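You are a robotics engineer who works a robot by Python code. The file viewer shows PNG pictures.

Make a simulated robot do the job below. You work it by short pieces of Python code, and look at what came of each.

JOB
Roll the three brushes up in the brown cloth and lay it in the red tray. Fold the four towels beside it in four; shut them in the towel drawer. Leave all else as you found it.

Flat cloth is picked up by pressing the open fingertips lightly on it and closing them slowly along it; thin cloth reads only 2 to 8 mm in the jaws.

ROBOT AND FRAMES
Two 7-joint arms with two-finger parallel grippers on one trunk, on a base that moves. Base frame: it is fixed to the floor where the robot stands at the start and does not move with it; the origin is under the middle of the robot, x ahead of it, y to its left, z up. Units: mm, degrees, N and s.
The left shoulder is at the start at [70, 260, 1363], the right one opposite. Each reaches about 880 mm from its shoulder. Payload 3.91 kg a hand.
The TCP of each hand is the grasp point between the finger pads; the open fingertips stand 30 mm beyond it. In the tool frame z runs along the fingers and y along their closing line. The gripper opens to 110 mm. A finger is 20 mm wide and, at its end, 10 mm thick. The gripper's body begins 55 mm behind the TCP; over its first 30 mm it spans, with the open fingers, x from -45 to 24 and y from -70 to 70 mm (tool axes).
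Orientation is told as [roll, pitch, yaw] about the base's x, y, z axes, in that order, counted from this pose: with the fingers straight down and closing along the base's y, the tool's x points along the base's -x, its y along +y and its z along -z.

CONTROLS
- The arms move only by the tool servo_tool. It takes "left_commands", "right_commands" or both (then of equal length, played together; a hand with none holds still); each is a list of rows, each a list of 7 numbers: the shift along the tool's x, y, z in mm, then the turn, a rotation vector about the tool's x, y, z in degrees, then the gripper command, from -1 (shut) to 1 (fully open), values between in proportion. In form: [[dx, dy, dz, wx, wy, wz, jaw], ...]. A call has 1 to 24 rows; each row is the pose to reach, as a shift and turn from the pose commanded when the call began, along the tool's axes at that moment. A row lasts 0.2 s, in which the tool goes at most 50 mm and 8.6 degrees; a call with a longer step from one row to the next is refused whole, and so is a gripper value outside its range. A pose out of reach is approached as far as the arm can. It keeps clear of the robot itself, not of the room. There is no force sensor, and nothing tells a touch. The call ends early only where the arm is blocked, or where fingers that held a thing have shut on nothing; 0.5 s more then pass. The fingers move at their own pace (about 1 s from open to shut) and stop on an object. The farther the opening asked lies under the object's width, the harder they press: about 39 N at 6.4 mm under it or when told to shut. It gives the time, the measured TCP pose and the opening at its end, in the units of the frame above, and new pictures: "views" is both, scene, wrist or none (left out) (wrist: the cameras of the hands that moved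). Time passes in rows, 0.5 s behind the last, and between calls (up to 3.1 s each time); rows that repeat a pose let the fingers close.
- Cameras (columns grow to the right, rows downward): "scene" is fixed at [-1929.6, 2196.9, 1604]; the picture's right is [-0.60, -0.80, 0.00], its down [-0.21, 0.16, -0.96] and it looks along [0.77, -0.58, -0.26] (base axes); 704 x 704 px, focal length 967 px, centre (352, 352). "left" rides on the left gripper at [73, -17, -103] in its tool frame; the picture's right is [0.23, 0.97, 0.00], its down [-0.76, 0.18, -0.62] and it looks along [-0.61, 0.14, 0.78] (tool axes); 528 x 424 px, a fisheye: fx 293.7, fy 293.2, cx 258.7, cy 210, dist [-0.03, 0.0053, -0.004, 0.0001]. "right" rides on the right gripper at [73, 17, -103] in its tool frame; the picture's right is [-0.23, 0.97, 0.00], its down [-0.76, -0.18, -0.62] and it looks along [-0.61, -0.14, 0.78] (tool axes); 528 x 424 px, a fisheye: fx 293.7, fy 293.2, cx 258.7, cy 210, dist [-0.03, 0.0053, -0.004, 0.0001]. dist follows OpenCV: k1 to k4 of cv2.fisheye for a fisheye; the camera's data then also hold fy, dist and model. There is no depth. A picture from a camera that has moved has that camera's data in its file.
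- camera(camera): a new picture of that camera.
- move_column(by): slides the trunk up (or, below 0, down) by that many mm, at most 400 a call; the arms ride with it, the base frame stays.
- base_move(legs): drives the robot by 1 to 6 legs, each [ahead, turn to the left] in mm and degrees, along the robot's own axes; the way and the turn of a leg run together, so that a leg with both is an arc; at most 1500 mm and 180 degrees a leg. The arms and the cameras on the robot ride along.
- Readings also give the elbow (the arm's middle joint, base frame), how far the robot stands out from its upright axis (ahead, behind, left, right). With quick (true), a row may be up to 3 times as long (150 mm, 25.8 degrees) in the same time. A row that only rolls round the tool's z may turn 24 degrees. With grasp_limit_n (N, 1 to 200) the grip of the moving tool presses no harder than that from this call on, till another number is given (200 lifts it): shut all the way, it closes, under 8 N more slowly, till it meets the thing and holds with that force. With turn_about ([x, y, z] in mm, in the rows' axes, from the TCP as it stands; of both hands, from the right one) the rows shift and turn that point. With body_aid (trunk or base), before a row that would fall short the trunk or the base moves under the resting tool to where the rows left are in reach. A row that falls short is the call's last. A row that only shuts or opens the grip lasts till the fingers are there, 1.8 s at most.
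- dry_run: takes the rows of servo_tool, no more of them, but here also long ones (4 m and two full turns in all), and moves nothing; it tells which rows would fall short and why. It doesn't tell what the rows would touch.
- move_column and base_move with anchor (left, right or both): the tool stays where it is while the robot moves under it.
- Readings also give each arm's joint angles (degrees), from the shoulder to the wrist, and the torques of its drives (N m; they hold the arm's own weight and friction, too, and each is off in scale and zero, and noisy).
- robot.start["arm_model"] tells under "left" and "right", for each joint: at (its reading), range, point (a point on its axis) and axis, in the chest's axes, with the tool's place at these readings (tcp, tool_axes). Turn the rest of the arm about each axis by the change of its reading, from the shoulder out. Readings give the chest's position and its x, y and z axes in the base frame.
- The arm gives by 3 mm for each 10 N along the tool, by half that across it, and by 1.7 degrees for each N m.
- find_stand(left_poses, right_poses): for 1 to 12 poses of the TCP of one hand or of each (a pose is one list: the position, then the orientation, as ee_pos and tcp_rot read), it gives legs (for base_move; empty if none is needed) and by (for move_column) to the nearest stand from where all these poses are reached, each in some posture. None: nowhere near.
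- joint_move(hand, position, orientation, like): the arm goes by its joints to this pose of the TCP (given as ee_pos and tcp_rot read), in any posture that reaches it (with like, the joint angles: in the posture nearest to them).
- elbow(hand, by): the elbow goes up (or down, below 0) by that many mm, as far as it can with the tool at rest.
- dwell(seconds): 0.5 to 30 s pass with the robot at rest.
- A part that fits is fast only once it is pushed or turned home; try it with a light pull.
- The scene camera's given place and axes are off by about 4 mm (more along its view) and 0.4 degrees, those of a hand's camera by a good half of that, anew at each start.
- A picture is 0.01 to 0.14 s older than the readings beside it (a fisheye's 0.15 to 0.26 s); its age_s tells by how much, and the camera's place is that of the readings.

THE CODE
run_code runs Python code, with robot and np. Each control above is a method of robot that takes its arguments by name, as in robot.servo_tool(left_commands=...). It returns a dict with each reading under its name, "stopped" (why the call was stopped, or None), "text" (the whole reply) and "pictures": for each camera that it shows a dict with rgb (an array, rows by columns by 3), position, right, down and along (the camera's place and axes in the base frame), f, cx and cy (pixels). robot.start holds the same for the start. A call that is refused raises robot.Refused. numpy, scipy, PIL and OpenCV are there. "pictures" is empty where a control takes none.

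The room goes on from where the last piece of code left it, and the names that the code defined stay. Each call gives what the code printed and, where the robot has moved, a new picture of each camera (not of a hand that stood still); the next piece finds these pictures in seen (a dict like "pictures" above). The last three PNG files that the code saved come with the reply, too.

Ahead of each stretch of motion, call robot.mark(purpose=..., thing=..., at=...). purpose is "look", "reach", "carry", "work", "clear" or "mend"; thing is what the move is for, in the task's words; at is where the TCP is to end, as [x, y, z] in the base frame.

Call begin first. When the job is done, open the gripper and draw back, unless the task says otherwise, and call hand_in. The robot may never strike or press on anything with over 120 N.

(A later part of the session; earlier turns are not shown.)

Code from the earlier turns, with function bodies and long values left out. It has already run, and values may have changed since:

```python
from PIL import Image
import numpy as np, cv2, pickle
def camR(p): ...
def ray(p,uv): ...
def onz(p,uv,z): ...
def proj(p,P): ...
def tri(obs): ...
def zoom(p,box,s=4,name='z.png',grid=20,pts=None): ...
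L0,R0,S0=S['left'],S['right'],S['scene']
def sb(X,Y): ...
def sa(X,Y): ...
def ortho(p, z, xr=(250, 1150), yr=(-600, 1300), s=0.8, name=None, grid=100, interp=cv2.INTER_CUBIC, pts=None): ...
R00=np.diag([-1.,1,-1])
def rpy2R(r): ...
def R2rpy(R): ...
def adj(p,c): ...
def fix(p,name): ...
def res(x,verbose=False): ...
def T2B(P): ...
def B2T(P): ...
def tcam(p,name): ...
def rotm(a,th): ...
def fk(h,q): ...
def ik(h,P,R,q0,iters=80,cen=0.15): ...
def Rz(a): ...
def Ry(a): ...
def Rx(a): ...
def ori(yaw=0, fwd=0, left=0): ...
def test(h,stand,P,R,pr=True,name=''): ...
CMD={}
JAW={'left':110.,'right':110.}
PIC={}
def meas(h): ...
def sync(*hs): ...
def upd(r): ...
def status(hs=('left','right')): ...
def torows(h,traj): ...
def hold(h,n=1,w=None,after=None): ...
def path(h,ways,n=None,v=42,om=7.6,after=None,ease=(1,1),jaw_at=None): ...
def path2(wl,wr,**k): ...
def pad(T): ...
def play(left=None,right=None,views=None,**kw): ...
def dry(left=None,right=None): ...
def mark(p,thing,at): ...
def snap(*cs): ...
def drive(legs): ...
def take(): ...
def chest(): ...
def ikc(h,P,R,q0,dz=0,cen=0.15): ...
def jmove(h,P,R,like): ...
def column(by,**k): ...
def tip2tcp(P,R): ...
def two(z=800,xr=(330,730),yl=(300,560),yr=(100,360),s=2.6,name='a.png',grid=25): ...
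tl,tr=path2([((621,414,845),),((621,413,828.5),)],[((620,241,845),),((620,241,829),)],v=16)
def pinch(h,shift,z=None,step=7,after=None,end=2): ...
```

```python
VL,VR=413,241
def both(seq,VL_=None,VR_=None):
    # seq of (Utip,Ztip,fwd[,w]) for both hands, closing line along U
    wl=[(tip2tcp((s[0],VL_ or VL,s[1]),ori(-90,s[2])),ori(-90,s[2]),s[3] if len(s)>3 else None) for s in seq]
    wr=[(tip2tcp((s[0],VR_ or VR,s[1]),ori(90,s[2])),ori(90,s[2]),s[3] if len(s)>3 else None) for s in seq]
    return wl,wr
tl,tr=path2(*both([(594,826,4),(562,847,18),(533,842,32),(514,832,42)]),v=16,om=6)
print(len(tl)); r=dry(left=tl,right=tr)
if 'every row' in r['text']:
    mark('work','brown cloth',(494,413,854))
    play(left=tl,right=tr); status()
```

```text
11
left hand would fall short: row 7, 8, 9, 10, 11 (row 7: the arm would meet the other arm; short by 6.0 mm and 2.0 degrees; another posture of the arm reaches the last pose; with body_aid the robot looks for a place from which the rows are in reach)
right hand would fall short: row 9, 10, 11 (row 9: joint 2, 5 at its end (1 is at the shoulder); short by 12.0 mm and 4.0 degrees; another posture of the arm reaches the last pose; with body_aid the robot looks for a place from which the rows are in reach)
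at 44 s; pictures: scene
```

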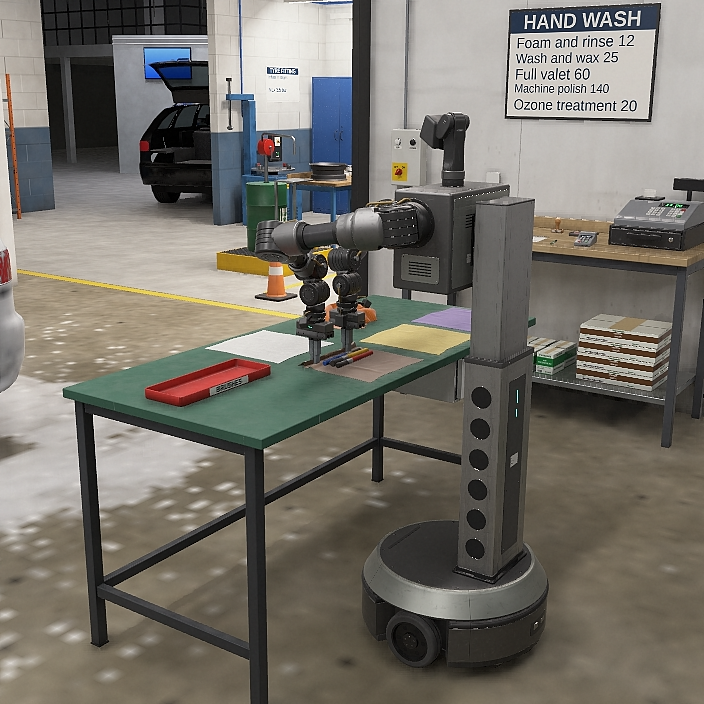

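```python
def oriS(h,fwd=0,out=0):
    # closing line along U (before fwd); 'out' leans the wrist outwards about the closing line
    return Ry(-fwd)@Rx(-out if h=='left' else out)@Rz(-90 if h=='left' else 90)@R00
def both(seq,dU=0,V=None):
    o=[]
    for h,v in zip(('left','right'),V or (VL,VR)):
        o.append([(tip2tcp((s[0]+dU,v,s[1]),oriS(h,s[2],s[3])),oriS(h,s[2],s[3]),s[4] if len(s)>4 else None) for s in seq])
    return o
for dU in(0,100):
  for out in(0,15):
    for f in(25,42):
        tl,tr=path2(*both([(594,826,4,0),(562,847,f*.4,out*.5),(533,842,f*.75,out),(514,832,f,out)],dU),v=16,om=6)
        print(dU,out,f,len(tl),end=': '); r=dry(left=tl,right=tr)
```

```text
0 0 25 10: left hand would fall short: row 8, 9, 10 (row 8: the arm would meet the other arm; short by 4.0 mm and 1.0 degrees; another posture of the arm reaches the last pose; with body_aid the robot looks for a place from which the rows are in reach)
0 0 42 11: left hand would fall short: row 7, 8, 9, 10, 11 (row 7: the arm would meet the other arm; short by 5.0 mm and 2.0 degrees; another posture of the arm reaches the last pose; with body_aid the robot looks for a place from which the rows are in reach)
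right hand would fall short: row 9, 10, 11 (row 9: joint 2, 5 at its end (1 is at the shoulder); short by 10.0 mm and 4.0 degrees; another posture of the arm reaches the last pose; with body_aid the robot looks for a place from which the rows are in reach)
0 15 25 10: every row is in reach
0 15 42 11: left hand would fall short: row 9, 10, 11 (row 9: joint 3, 5 at its end (1 is at the shoulder); short by 5.0 mm and 2.0 degrees; another posture of the arm reaches the last pose; with body_aid the robot looks for a place from which the rows are in reach)
right hand would fall short: row 9, 10, 11 (row 9: joint 3, 5 at its end (1 is at the shoulder); short by 5.0 mm and 2.0 degrees; another posture of the arm reaches the last pose; with body_aid the robot looks for a place from which the rows are in reach)
100 0 25 14: every row is in reach
100 0 42 15: left hand would fall short: row 14, 15 (row 14: the arm would meet the other arm; short by 13.0 mm and 5.0 degrees; another posture of the arm reaches the last pose; with body_aid the robot looks for a place from which the rows are in reach)
100 15 25 14: every row is in reach
100 15 42 16: every row is in reach
at 44 s; pictures: scene
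```

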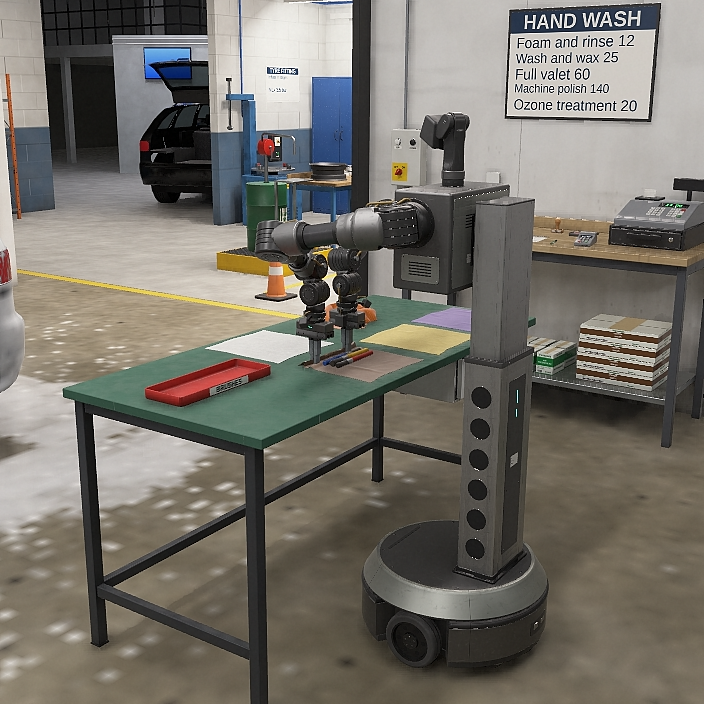

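```python
tl,tr=path2(*both([(594,826,4,1),(562,847,13,7),(533,842,24,13),(513,833,31,14)]),v=15,om=6)
r=dry(left=tl,right=tr)
if 'every row' in r['text']:
    mark('work','brown cloth',(498,420,858))
    play(left=tl,right=tr); status()
    snap('scene'); zoom(PIC['scene'],(270,300,450,400),7,'a.png',20)
```

```text
every row is in reach
t=47.0 stopped=None base U,V,hd=150,314,0.1 chest z=1267.8
  left [498.2 419.9 858.3] d [ 0.2 -0.3  0.3] rpy [ 31.7 -11.9 -97.4] w 1.9 q [  83  -10 -144  135  -82  -70  156] elb [ 583  489 1197] tq [14.69, -0.01, 1.45, 2.76, -0.63, 0.18, -0.13]
  right [499.2 234.3 856.6] d [ 1.2  0.5 -1.4] rpy [-31.8 -12.   97.5] w 2.2 q [  83  -12 -141  133  -82  -67  155] elb [ 581  154 1198] tq [15.49, -1.13, 3.75, 2.27, -0.51, -0.02, 0.07]
at 47 s; pictures: scene, right, left, a.png
```

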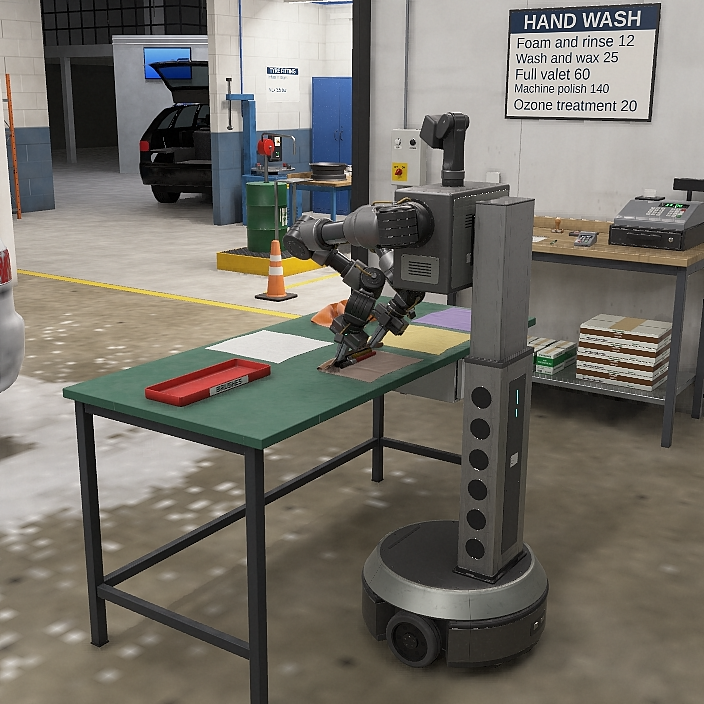

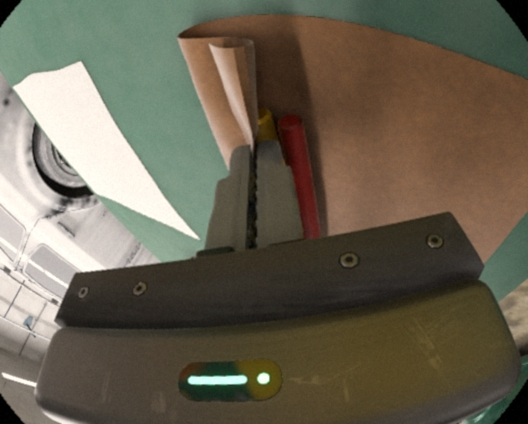

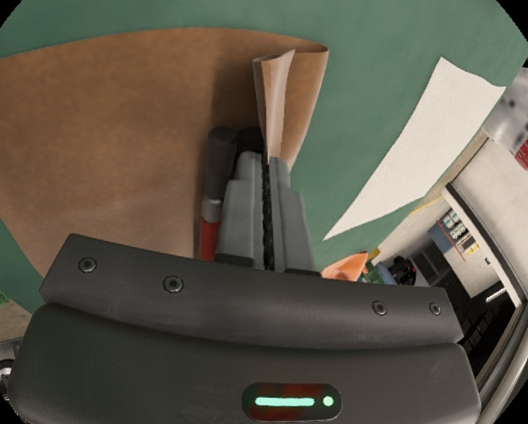

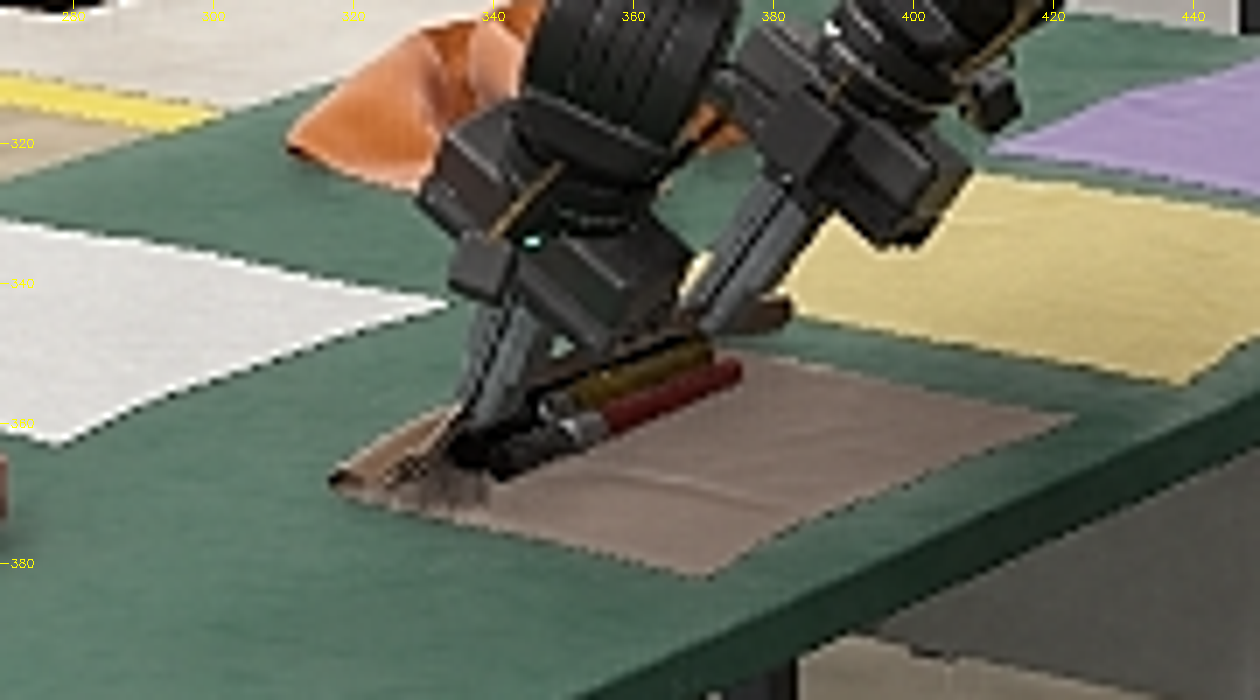

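```python
take()
a=zoom(PIC['right'],(150,0,370,250),4,None,20);b=zoom(PIC['left'],(160,0,380,250),4,None,20)
Image.fromarray(np.hstack([b,a])).save('a.png')
print('red L',onz(PIC['left'],[(222,131),(209,250)],809.5),'red R',onz(PIC['right'],[(291,120),(309,230)],809.5))
print('fold',onz(PIC['left'],[(328,48)],805),onz(PIC['right'],[(179,36)],805))
St=PIC['scene'];print(onz(St,[(370,382.3),(423,359.3)],801), onz(tcam(S0,'scene'),[(372.3,382.7),(425,360)],801))
two(name='b.png',z=808)
```

```text
red L [[498.2 424.7 809.5]
 [502.8 296.3 809.5]] red R [[505.1 231.3 809.5]
 [505.3 337.9 809.5]]
fold [[552.7 472.2 805. ]] [[563.9 180.9 805. ]]
[[350.4 492.1 801. ]
 [351.5 190.7 801. ]] [[342.9 491.6 801. ]
 [342.3 194.2 801. ]]
at 47 s; pictures: a.png, b.png
```

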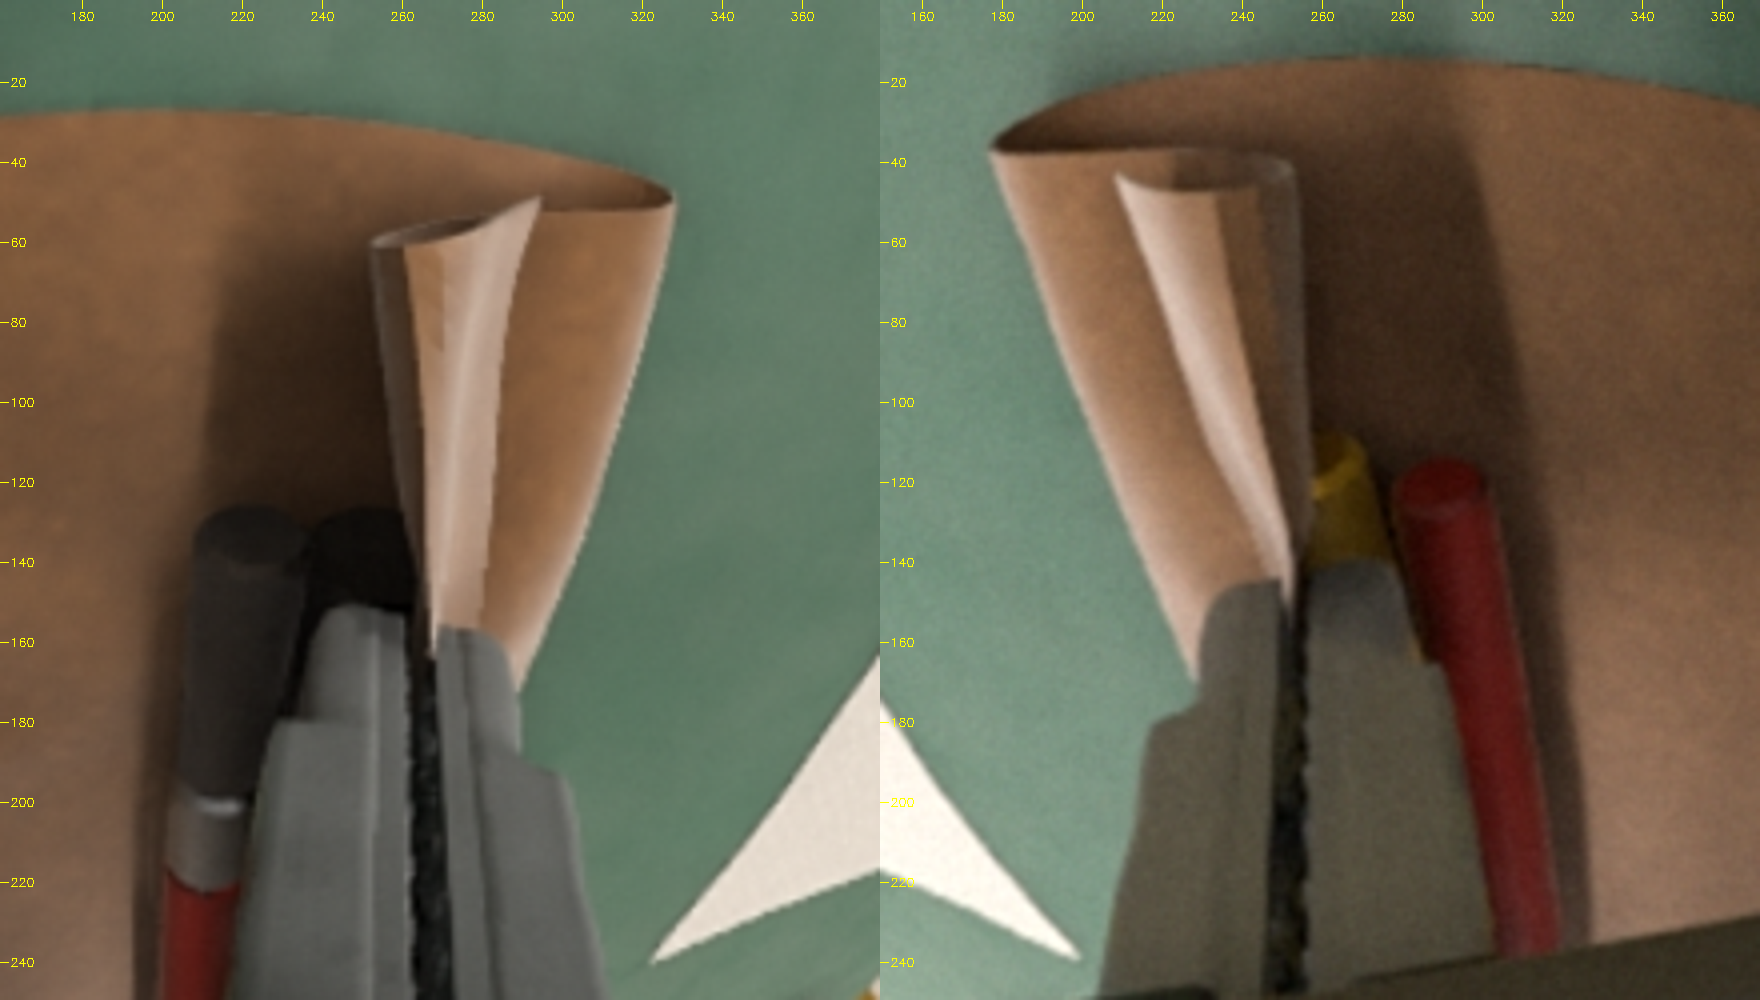

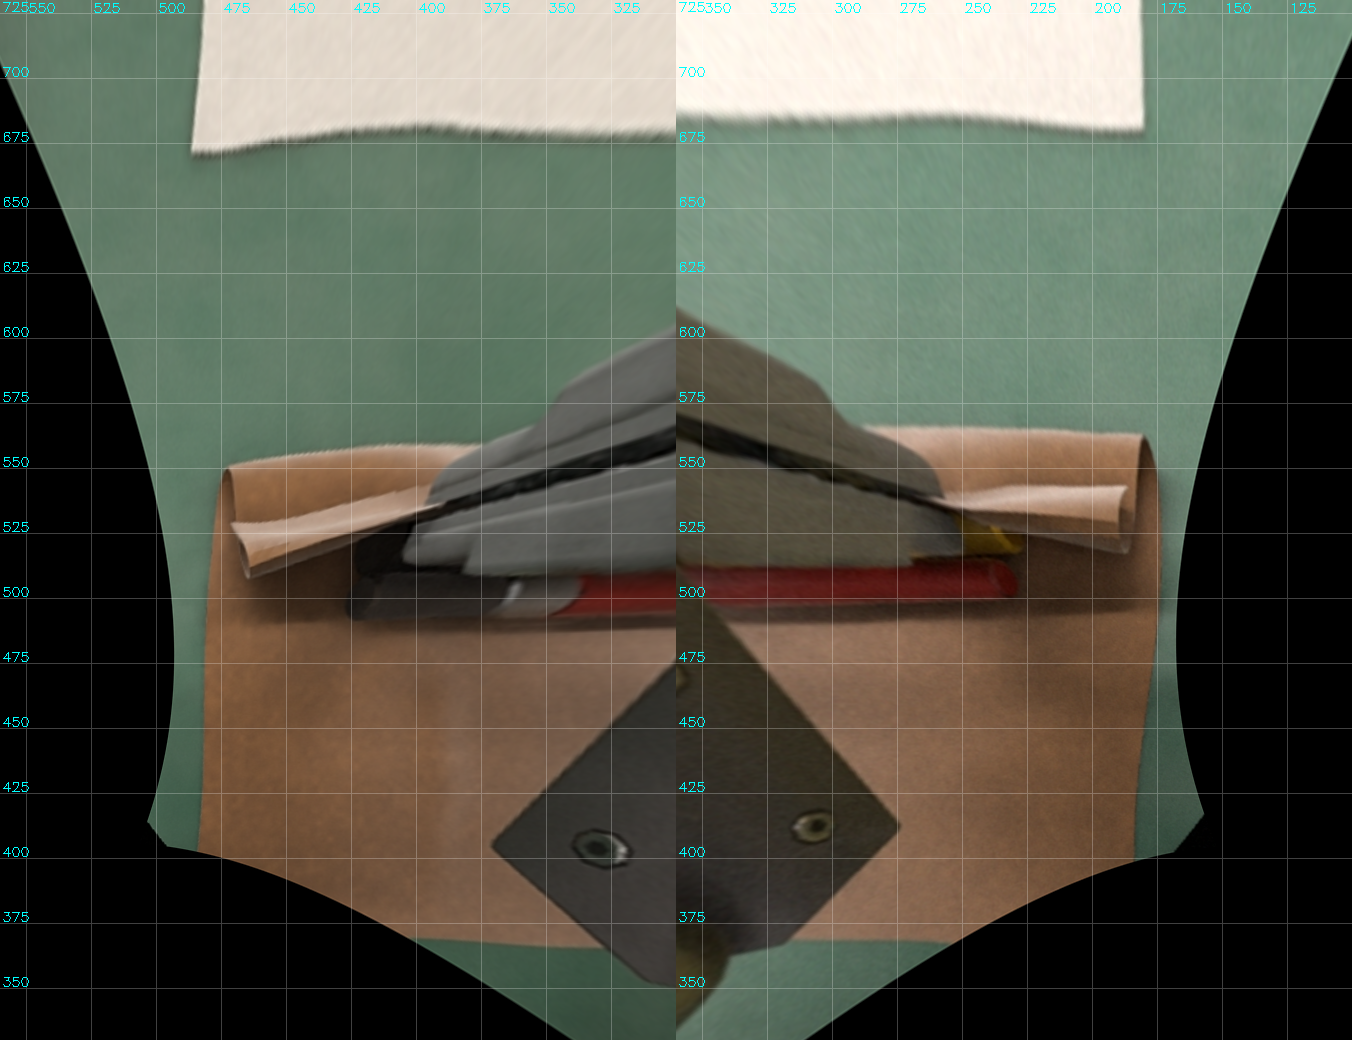

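```python
mark('work','brown cloth',(462,420,853))
c0={h:CMD[h] for h in CMD}
upd(robot.base_move(legs=[[-80,0]],anchor='both')); status(); sync()
tl,tr=path2(*both([(492,834,31,14),(474,829,31,14)]),v=12,om=6)
r=dry(left=tl,right=tr)
if 'every row' in r['text']:
    play(left=tl,right=tr); status()
    snap('scene'); zoom(PIC['scene'],(270,300,450,400),7,'a.png',20)
```

```text
t=49.5 stopped=None base U,V,hd=67,311,0.3 chest z=1267.4
  left [498.  419.9 857.7] d [-0.  -0.4 -0.3] rpy [ 31.7 -11.8 -97.3] w 1.9 q [  80   21 -122  124  -47  -59   83] elb [ 494  685 1187] tq [17.23, 1.52, 4.92, 2.23, -0.03, -0.22, -0.07]
  right [499.7 234.3 855.9] d [ 1.6  0.6 -2.1] rpy [-31.7 -11.9  97.4] w 2.2 q [  83   13 -128  122  -46  -58   92] elb [ 511   -7 1205] tq [17.92, 0.02, 5.94, 0.93, 0.09, -0.54, 0.04]
every row is in reach
t=50.8 stopped=None base U,V,hd=67,311,0.3 chest z=1268.2
  left [458.1 419.6 854.4] d [-0.9 -0.7  0.4] rpy [ 31.7 -11.8 -97.3] w 1.9 q [  78   15 -125  129  -57  -65   99] elb [ 500  652 1176] tq [16.66, 0.78, 4.25, 2.26, -0.29, -0.19, -0.03]
  right [458.2 234.1 854.1] d [-0.8  0.4  0.1] rpy [-31.7 -11.9  97.4] w 2.2 q [  80    8 -127  127  -63  -64  110] elb [ 510   24 1183] tq [17.46, -1.62, 5.71, 1.43, -0.29, -0.44, 0.08]
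at 51 s; pictures: scene, right, left, a.png
```

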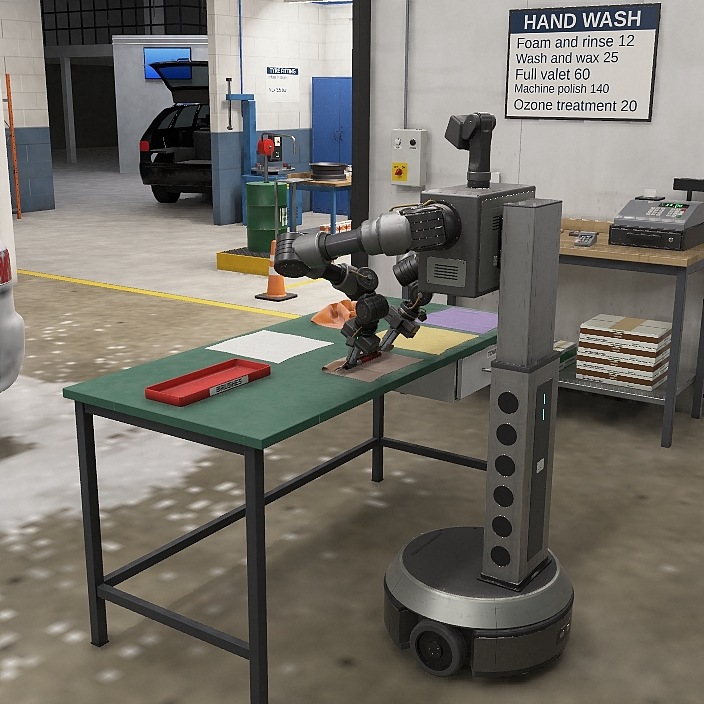

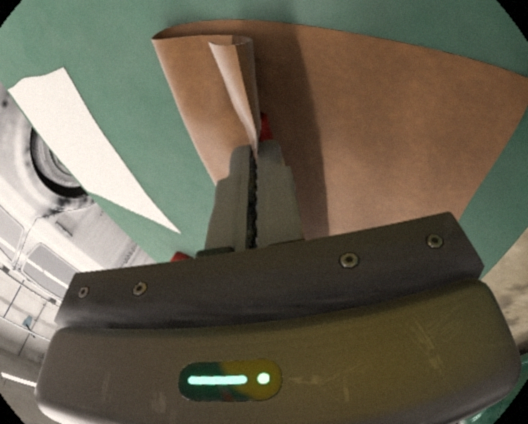

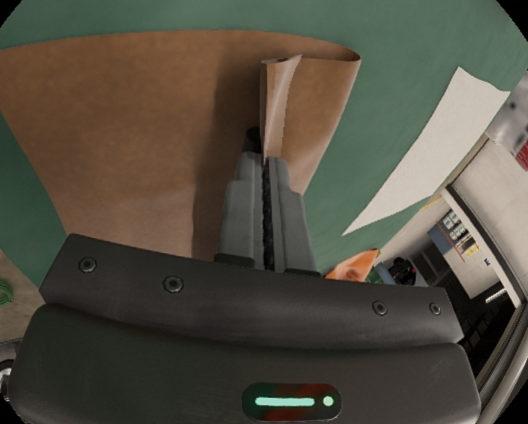

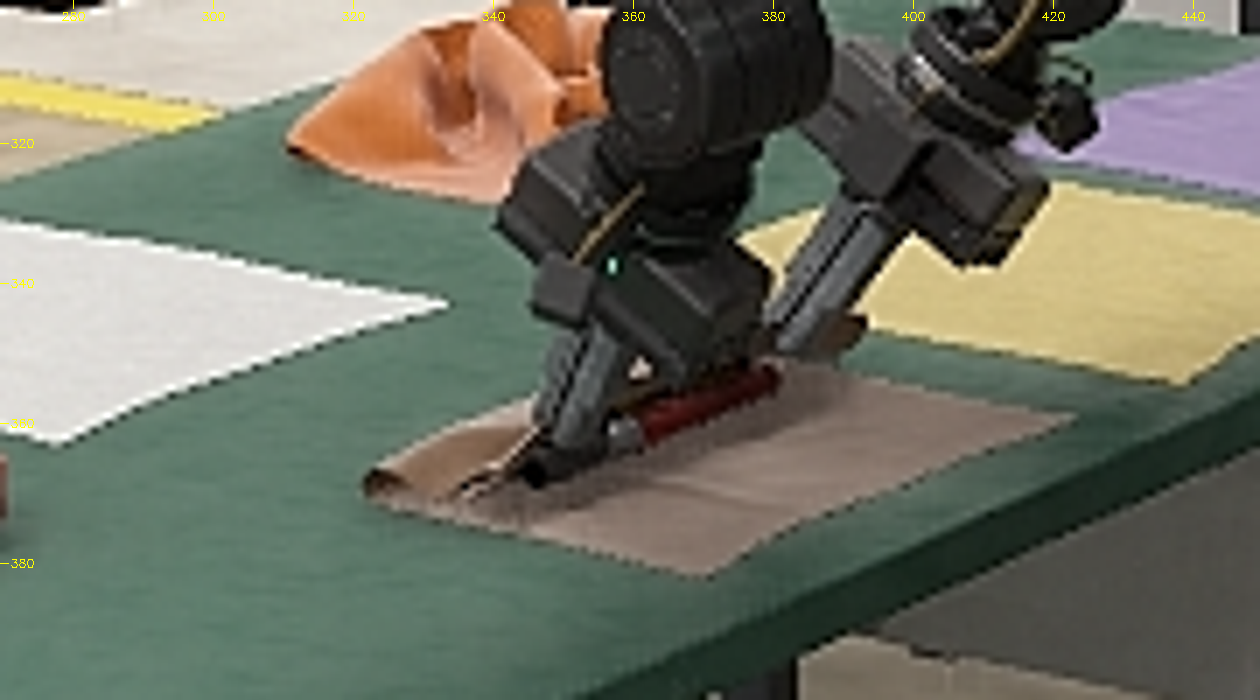

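```python
take()
print('red L',onz(PIC['left'],[(253,134)],809.5),'red R',onz(PIC['right'],[(262,122)],809.5))
print('fold',onz(PIC['left'],[(361,57)],806),onz(PIC['right'],[(152,38)],806))
tl,tr=path2(*both([(468,820,31,14)]),v=10,om=6)
tl+=hold('left',2,22,tl); tr+=hold('right',2,22,tr)
a,b=path2(*both([(452,842,29,14,30),(470,872,10,14,70),(500,876,-8,14,84)],V=(408,246)),v=22,om=7,after=(tl,tr)); tl+=a; tr+=b
r=dry(left=tl,right=tr)
if 'every row' in r['text']:
    mark('clear','brown cloth',(504,415,905))
    play(left=tl,right=tr); status()
    snap('scene'); zoom(PIC['scene'],(270,300,450,400),7,'a.png',20)
```

```text
red L [[474.9 421.7 809.5]] red R [[480.6 233.1 809.5]]
fold [[535.6 470.6 806. ]] [[540.8 177.2 806. ]]
every row is in reach
t=54.5 stopped=None base U,V,hd=67,311,0.3 chest z=1267.9
  left [503.7 415.3 905.3] d [-0.3  0.1  0.5] rpy [ -8.4 -14.  -88.1] w 83.2 q [  89   22 -113  109  -55    2   85] elb [ 500  693 1252] tq [19.79, 0.03, 7.83, -0.23, 0.2, 0.24, -0.13]
  right [503.6 238.7 905.4] d [-0.5 -0.1  0.6] rpy [  8.2 -13.8  87.9] w 82.9 q [  88   19 -111  108  -56    1   88] elb [ 508  -43 1247] tq [20.46, -1.53, 8.37, 0.28, 0.5, 0.01, 0.11]
at 55 s; pictures: scene, right, left, a.png
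```

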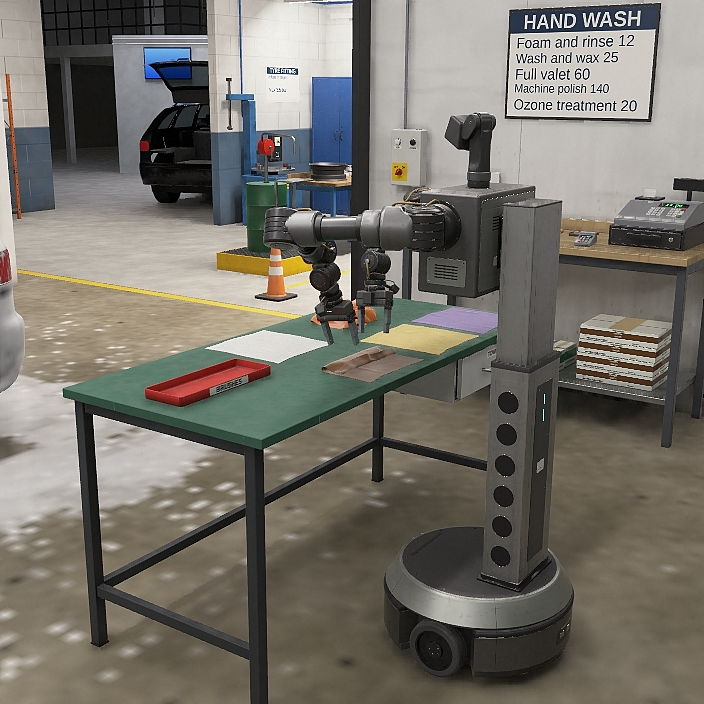

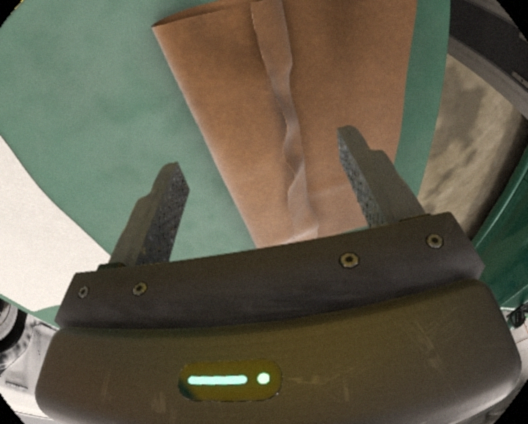

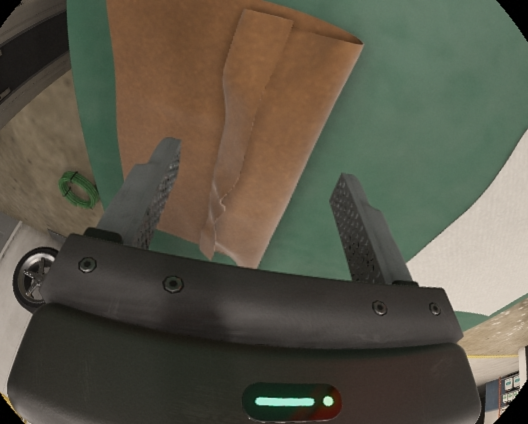

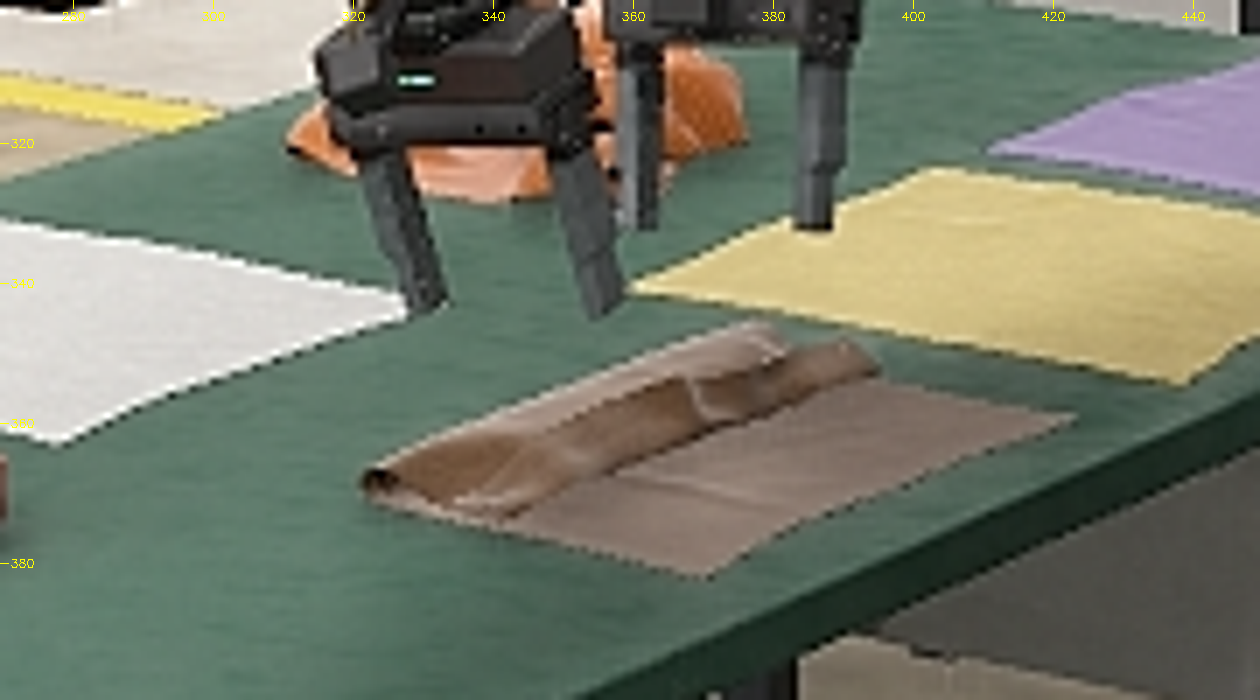

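```python
take()
two(z=801,xr=(300,620),yl=(250,520),yr=(140,410),s=3,name='a.png')
two(z=815,xr=(300,620),yl=(250,520),yr=(140,410),s=3,name='b.png')
```

```text
at 55 s; pictures: a.png, b.png
```

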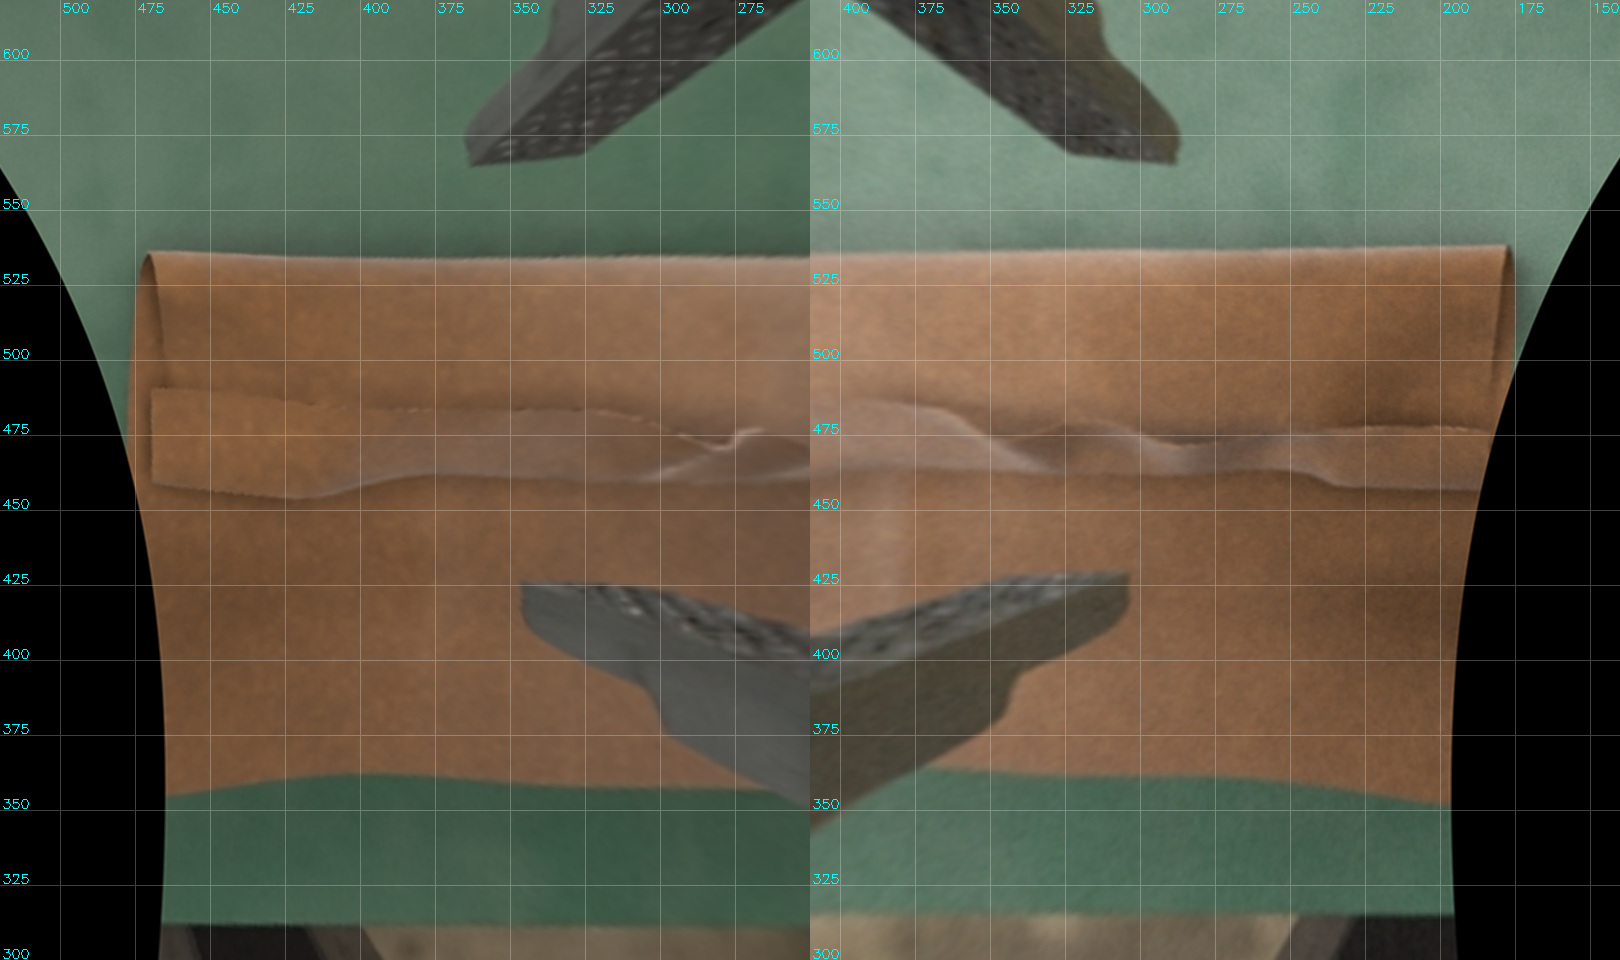

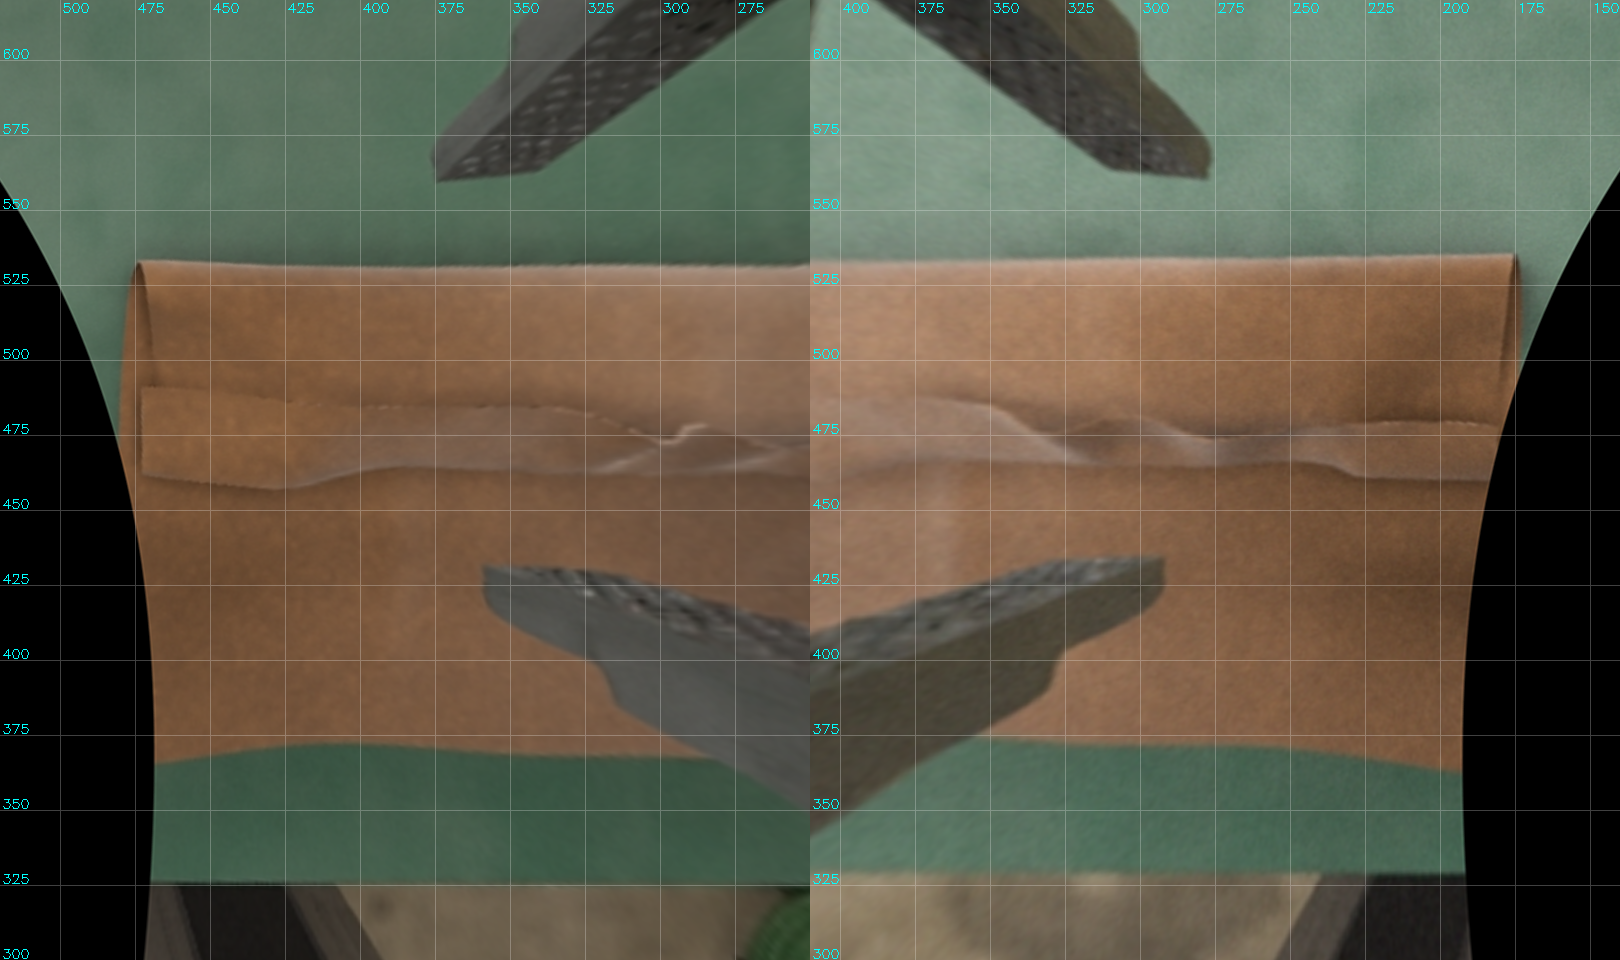

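```python
VL,VR=398,258
tl,tr=path2(*both([(496,835,0,17,86),(495,806,0,17,86)]),v=18,om=6)
for w in (78,70,62,54,46,38,30):
    a,b=both([(536-max(w,38)/2,806,0,17,w)]); tl+=a; tr+=b
tl+=hold('left',2,0,tl); tr+=hold('right',2,0,tr)
r=dry(left=tl,right=tr)
if 'every row' in r['text']:
    mark('work','brown cloth',(517,407,835))
    play(left=tl,right=tr,grasp_limit_n=15); status()
    snap('scene'); zoom(PIC['scene'],(270,300,450,400),7,'a.png',20)
```

```text
every row is in reach
t=58.1 stopped=None base U,V,hd=67,311,0.3 chest z=1267.7
  left [516.5 406.5 836.4] d [-0.5 -0.2  1.7] rpy [ -0.2 -17.2 -90.2] w 59.2 q [  81   22 -115  104  -47  -11   76] elb [ 493  693 1196] tq [19.15, 1.05, 6.01, -0.27, 0.13, -0.06, -0.04]
  right [516.2 248.9 835.3] d [-0.8 -0.3  0.6] rpy [ -0.2 -17.1  90.2] w 58.5 q [  80   19 -114  103  -48  -12   78] elb [ 501  -40 1191] tq [19.94, -0.53, 7.55, 0.09, 0.55, 0.01, 0.04]
at 58 s; pictures: scene, right, left, a.png
```

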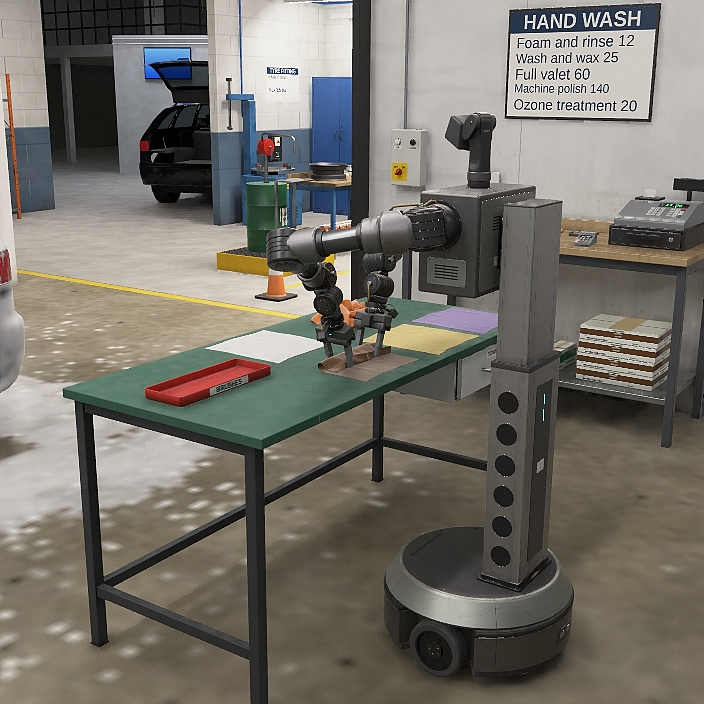

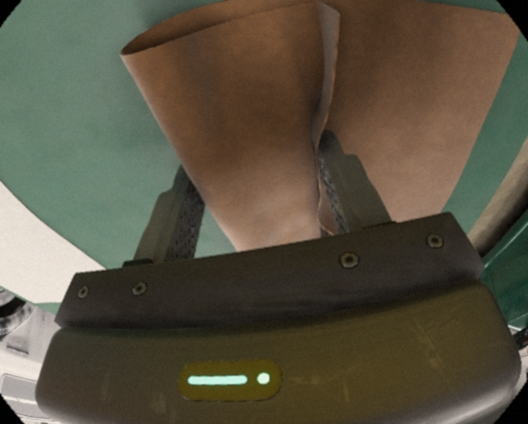

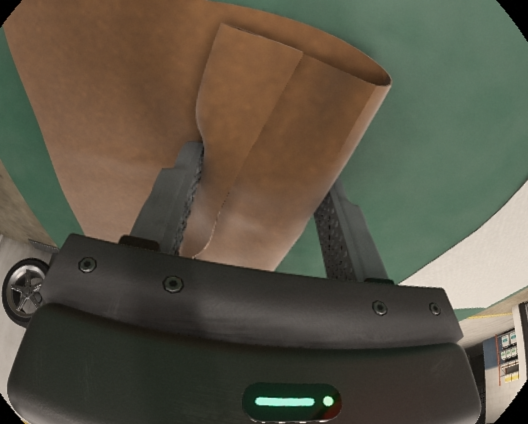

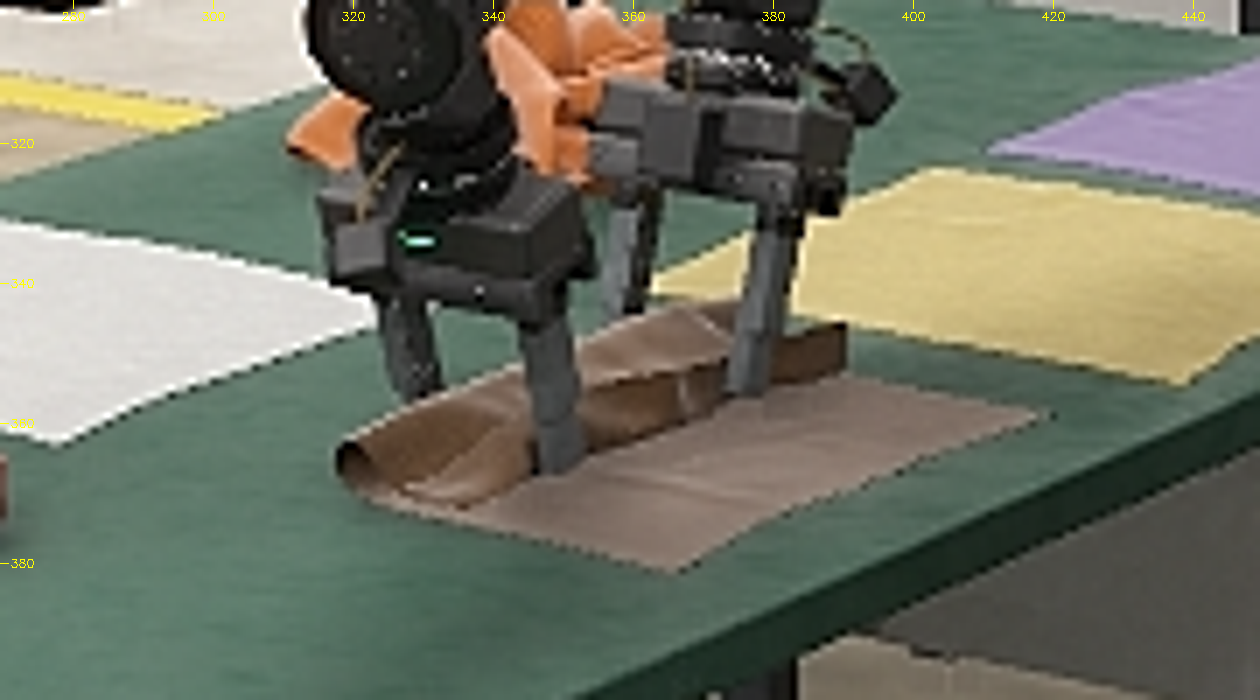

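```python
tl,tr=path2(*both([(524,814,10,17,0)]),v=8,om=4)
tl+=hold('left',1,0,tl); tr+=hold('right',1,0,tr)
play(left=tl,right=tr,grasp_limit_n=200); status()
snap('scene'); zoom(PIC['scene'],(290,320,430,390),9,'a.png',20)
```

```text
STOPPED stopped in row 5 (left hand): the held thing left the tool; the commanded pose is now the measured one 
 time_s: 59.8
left_ee_pos: [356.0, 554.4, 842.5]
left_tcp_rot: [10.5, -16.7, -73.6]
left_grip_width: 21.8
left_joint angles: [80.4, 23.3, -115.9, 110.6, -45.1, -25.6, 76.4]
left_joint torques: [19.71, 0.83, 7.0, 1.16, 0.4, 0.02, -0.19]
left_elbow: [234.0, 822.0, 1194.0]
right_ee_pos: [408.0, 405.2, 842.5]
right_tcp_rot: [-10.4, -16.9, 112.1]
right_grip_width: 21.8
right_joint angles: [79.9, 19.6, -114.9, 109.0, -46.3, -26.0, 79.0]
right_joint torques: [18.83, -2.18, 7.08, 1.66, 0.38, 0.04, -0.2]
right_elbow: [487.0, 121.0, 1191.0]
left joints allow a turn about the tool's z of: [260.0, -100.0]

t=59.8 stopped=stopped in row 5 (left hand): the held thing left the tool; the commanded pose is now the measured one base U,V,hd=67,311,0.3 chest z=1267.7
  left [518.5 406.5 842.5] d [0. 0. 0.] rpy [ 10.5 -16.7 -92.8] w 21.8 q [  80   23 -116  111  -45  -26   76] elb [ 491  699 1194] tq [19.71, 0.83, 7.0, 1.16, 0.4, 0.02, -0.19]
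  right [518.6 248.5 842.5] d [0. 0. 0.] rpy [-10.4 -16.9  92.9] w 21.8 q [  80   20 -115  109  -46  -26   79] elb [ 500  -46 1191] tq [18.83, -2.18, 7.08, 1.66, 0.38, 0.04, -0.2]
Traceback (most recent call last):
  File "code32", line 4, in <module>
    play(left=tl,right=tr,grasp_limit_n=200); status()
    ~~~~^^^^^^^^^^^^^^^^^^^^^^^^^^^^^^^^^^^^
  File "code9", line 59, in play
    print('STOPPED',r['stopped'],'\n',r['text'][:600]); sync(*T.keys()); status(); raise RuntimeError('stopped')
                                                                                   ^^^^^^^^^^^^^^^^^^^^^^^^^^^^^
RuntimeError: stopped
at 60 s; pictures: scene, right, left
```

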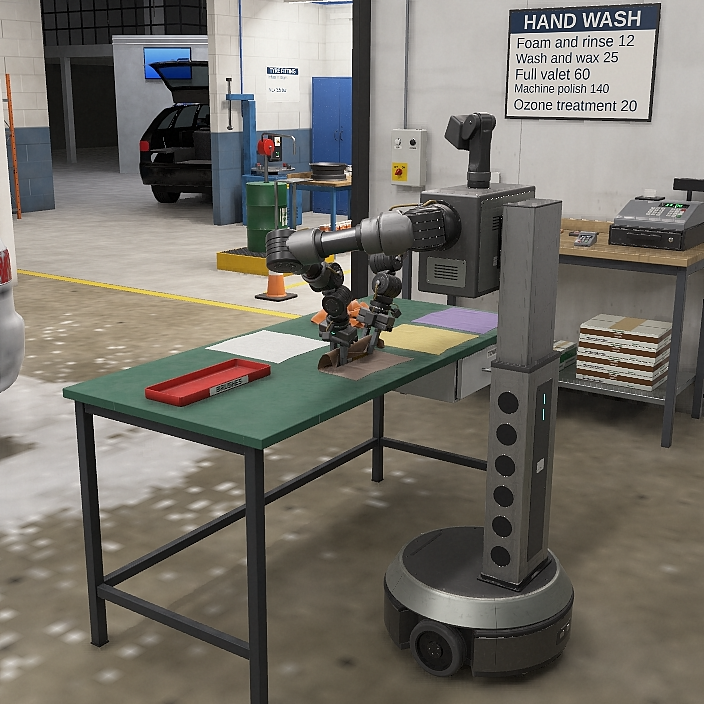

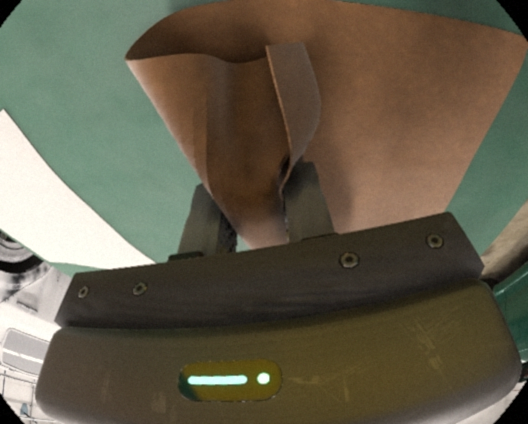

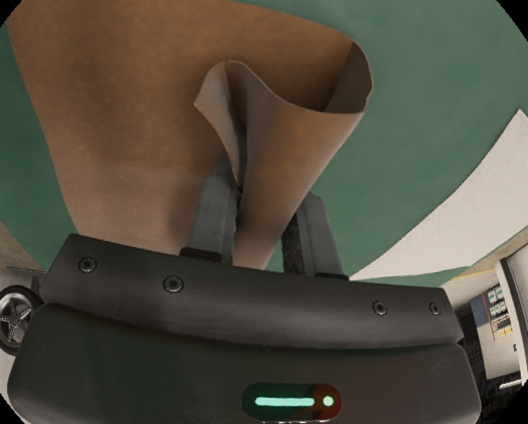

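```python
take()
zoom(PIC['scene'],(300,325,425,390),12,'a.png',10)
def bright(p,g=1.6):
    q=dict(p); q['rgb']=(255*(p['rgb']/255.)**(1/g)).astype(np.uint8); return q
a=zoom(bright(PIC['right']),(110,0,350,270),4,None,20);b=zoom(bright(PIC['left']),(170,0,390,270),4,None,20)
Image.fromarray(np.hstack([b,a])).save('b.png')
print(onz(PIC['scene'],[(365.5,381),(417,358.5)],801))
print(onz(PIC['right'],[(526,38),(490,130),(447,208)],801),onz(PIC['left'],[(8,22),(40,130),(68,232)],801))
```

```text
[[368.  488.9 801. ]
 [371.5 193.6 801. ]]
[[386.3 191.6 801. ]
 [391.9 252.7 801. ]
 [397.7 332.1 801. ]] [[398.6 475.8 801. ]
 [401.1 411.2 801. ]
 [383.3 300.  801. ]]
at 60 s; pictures: a.png, b.png
```

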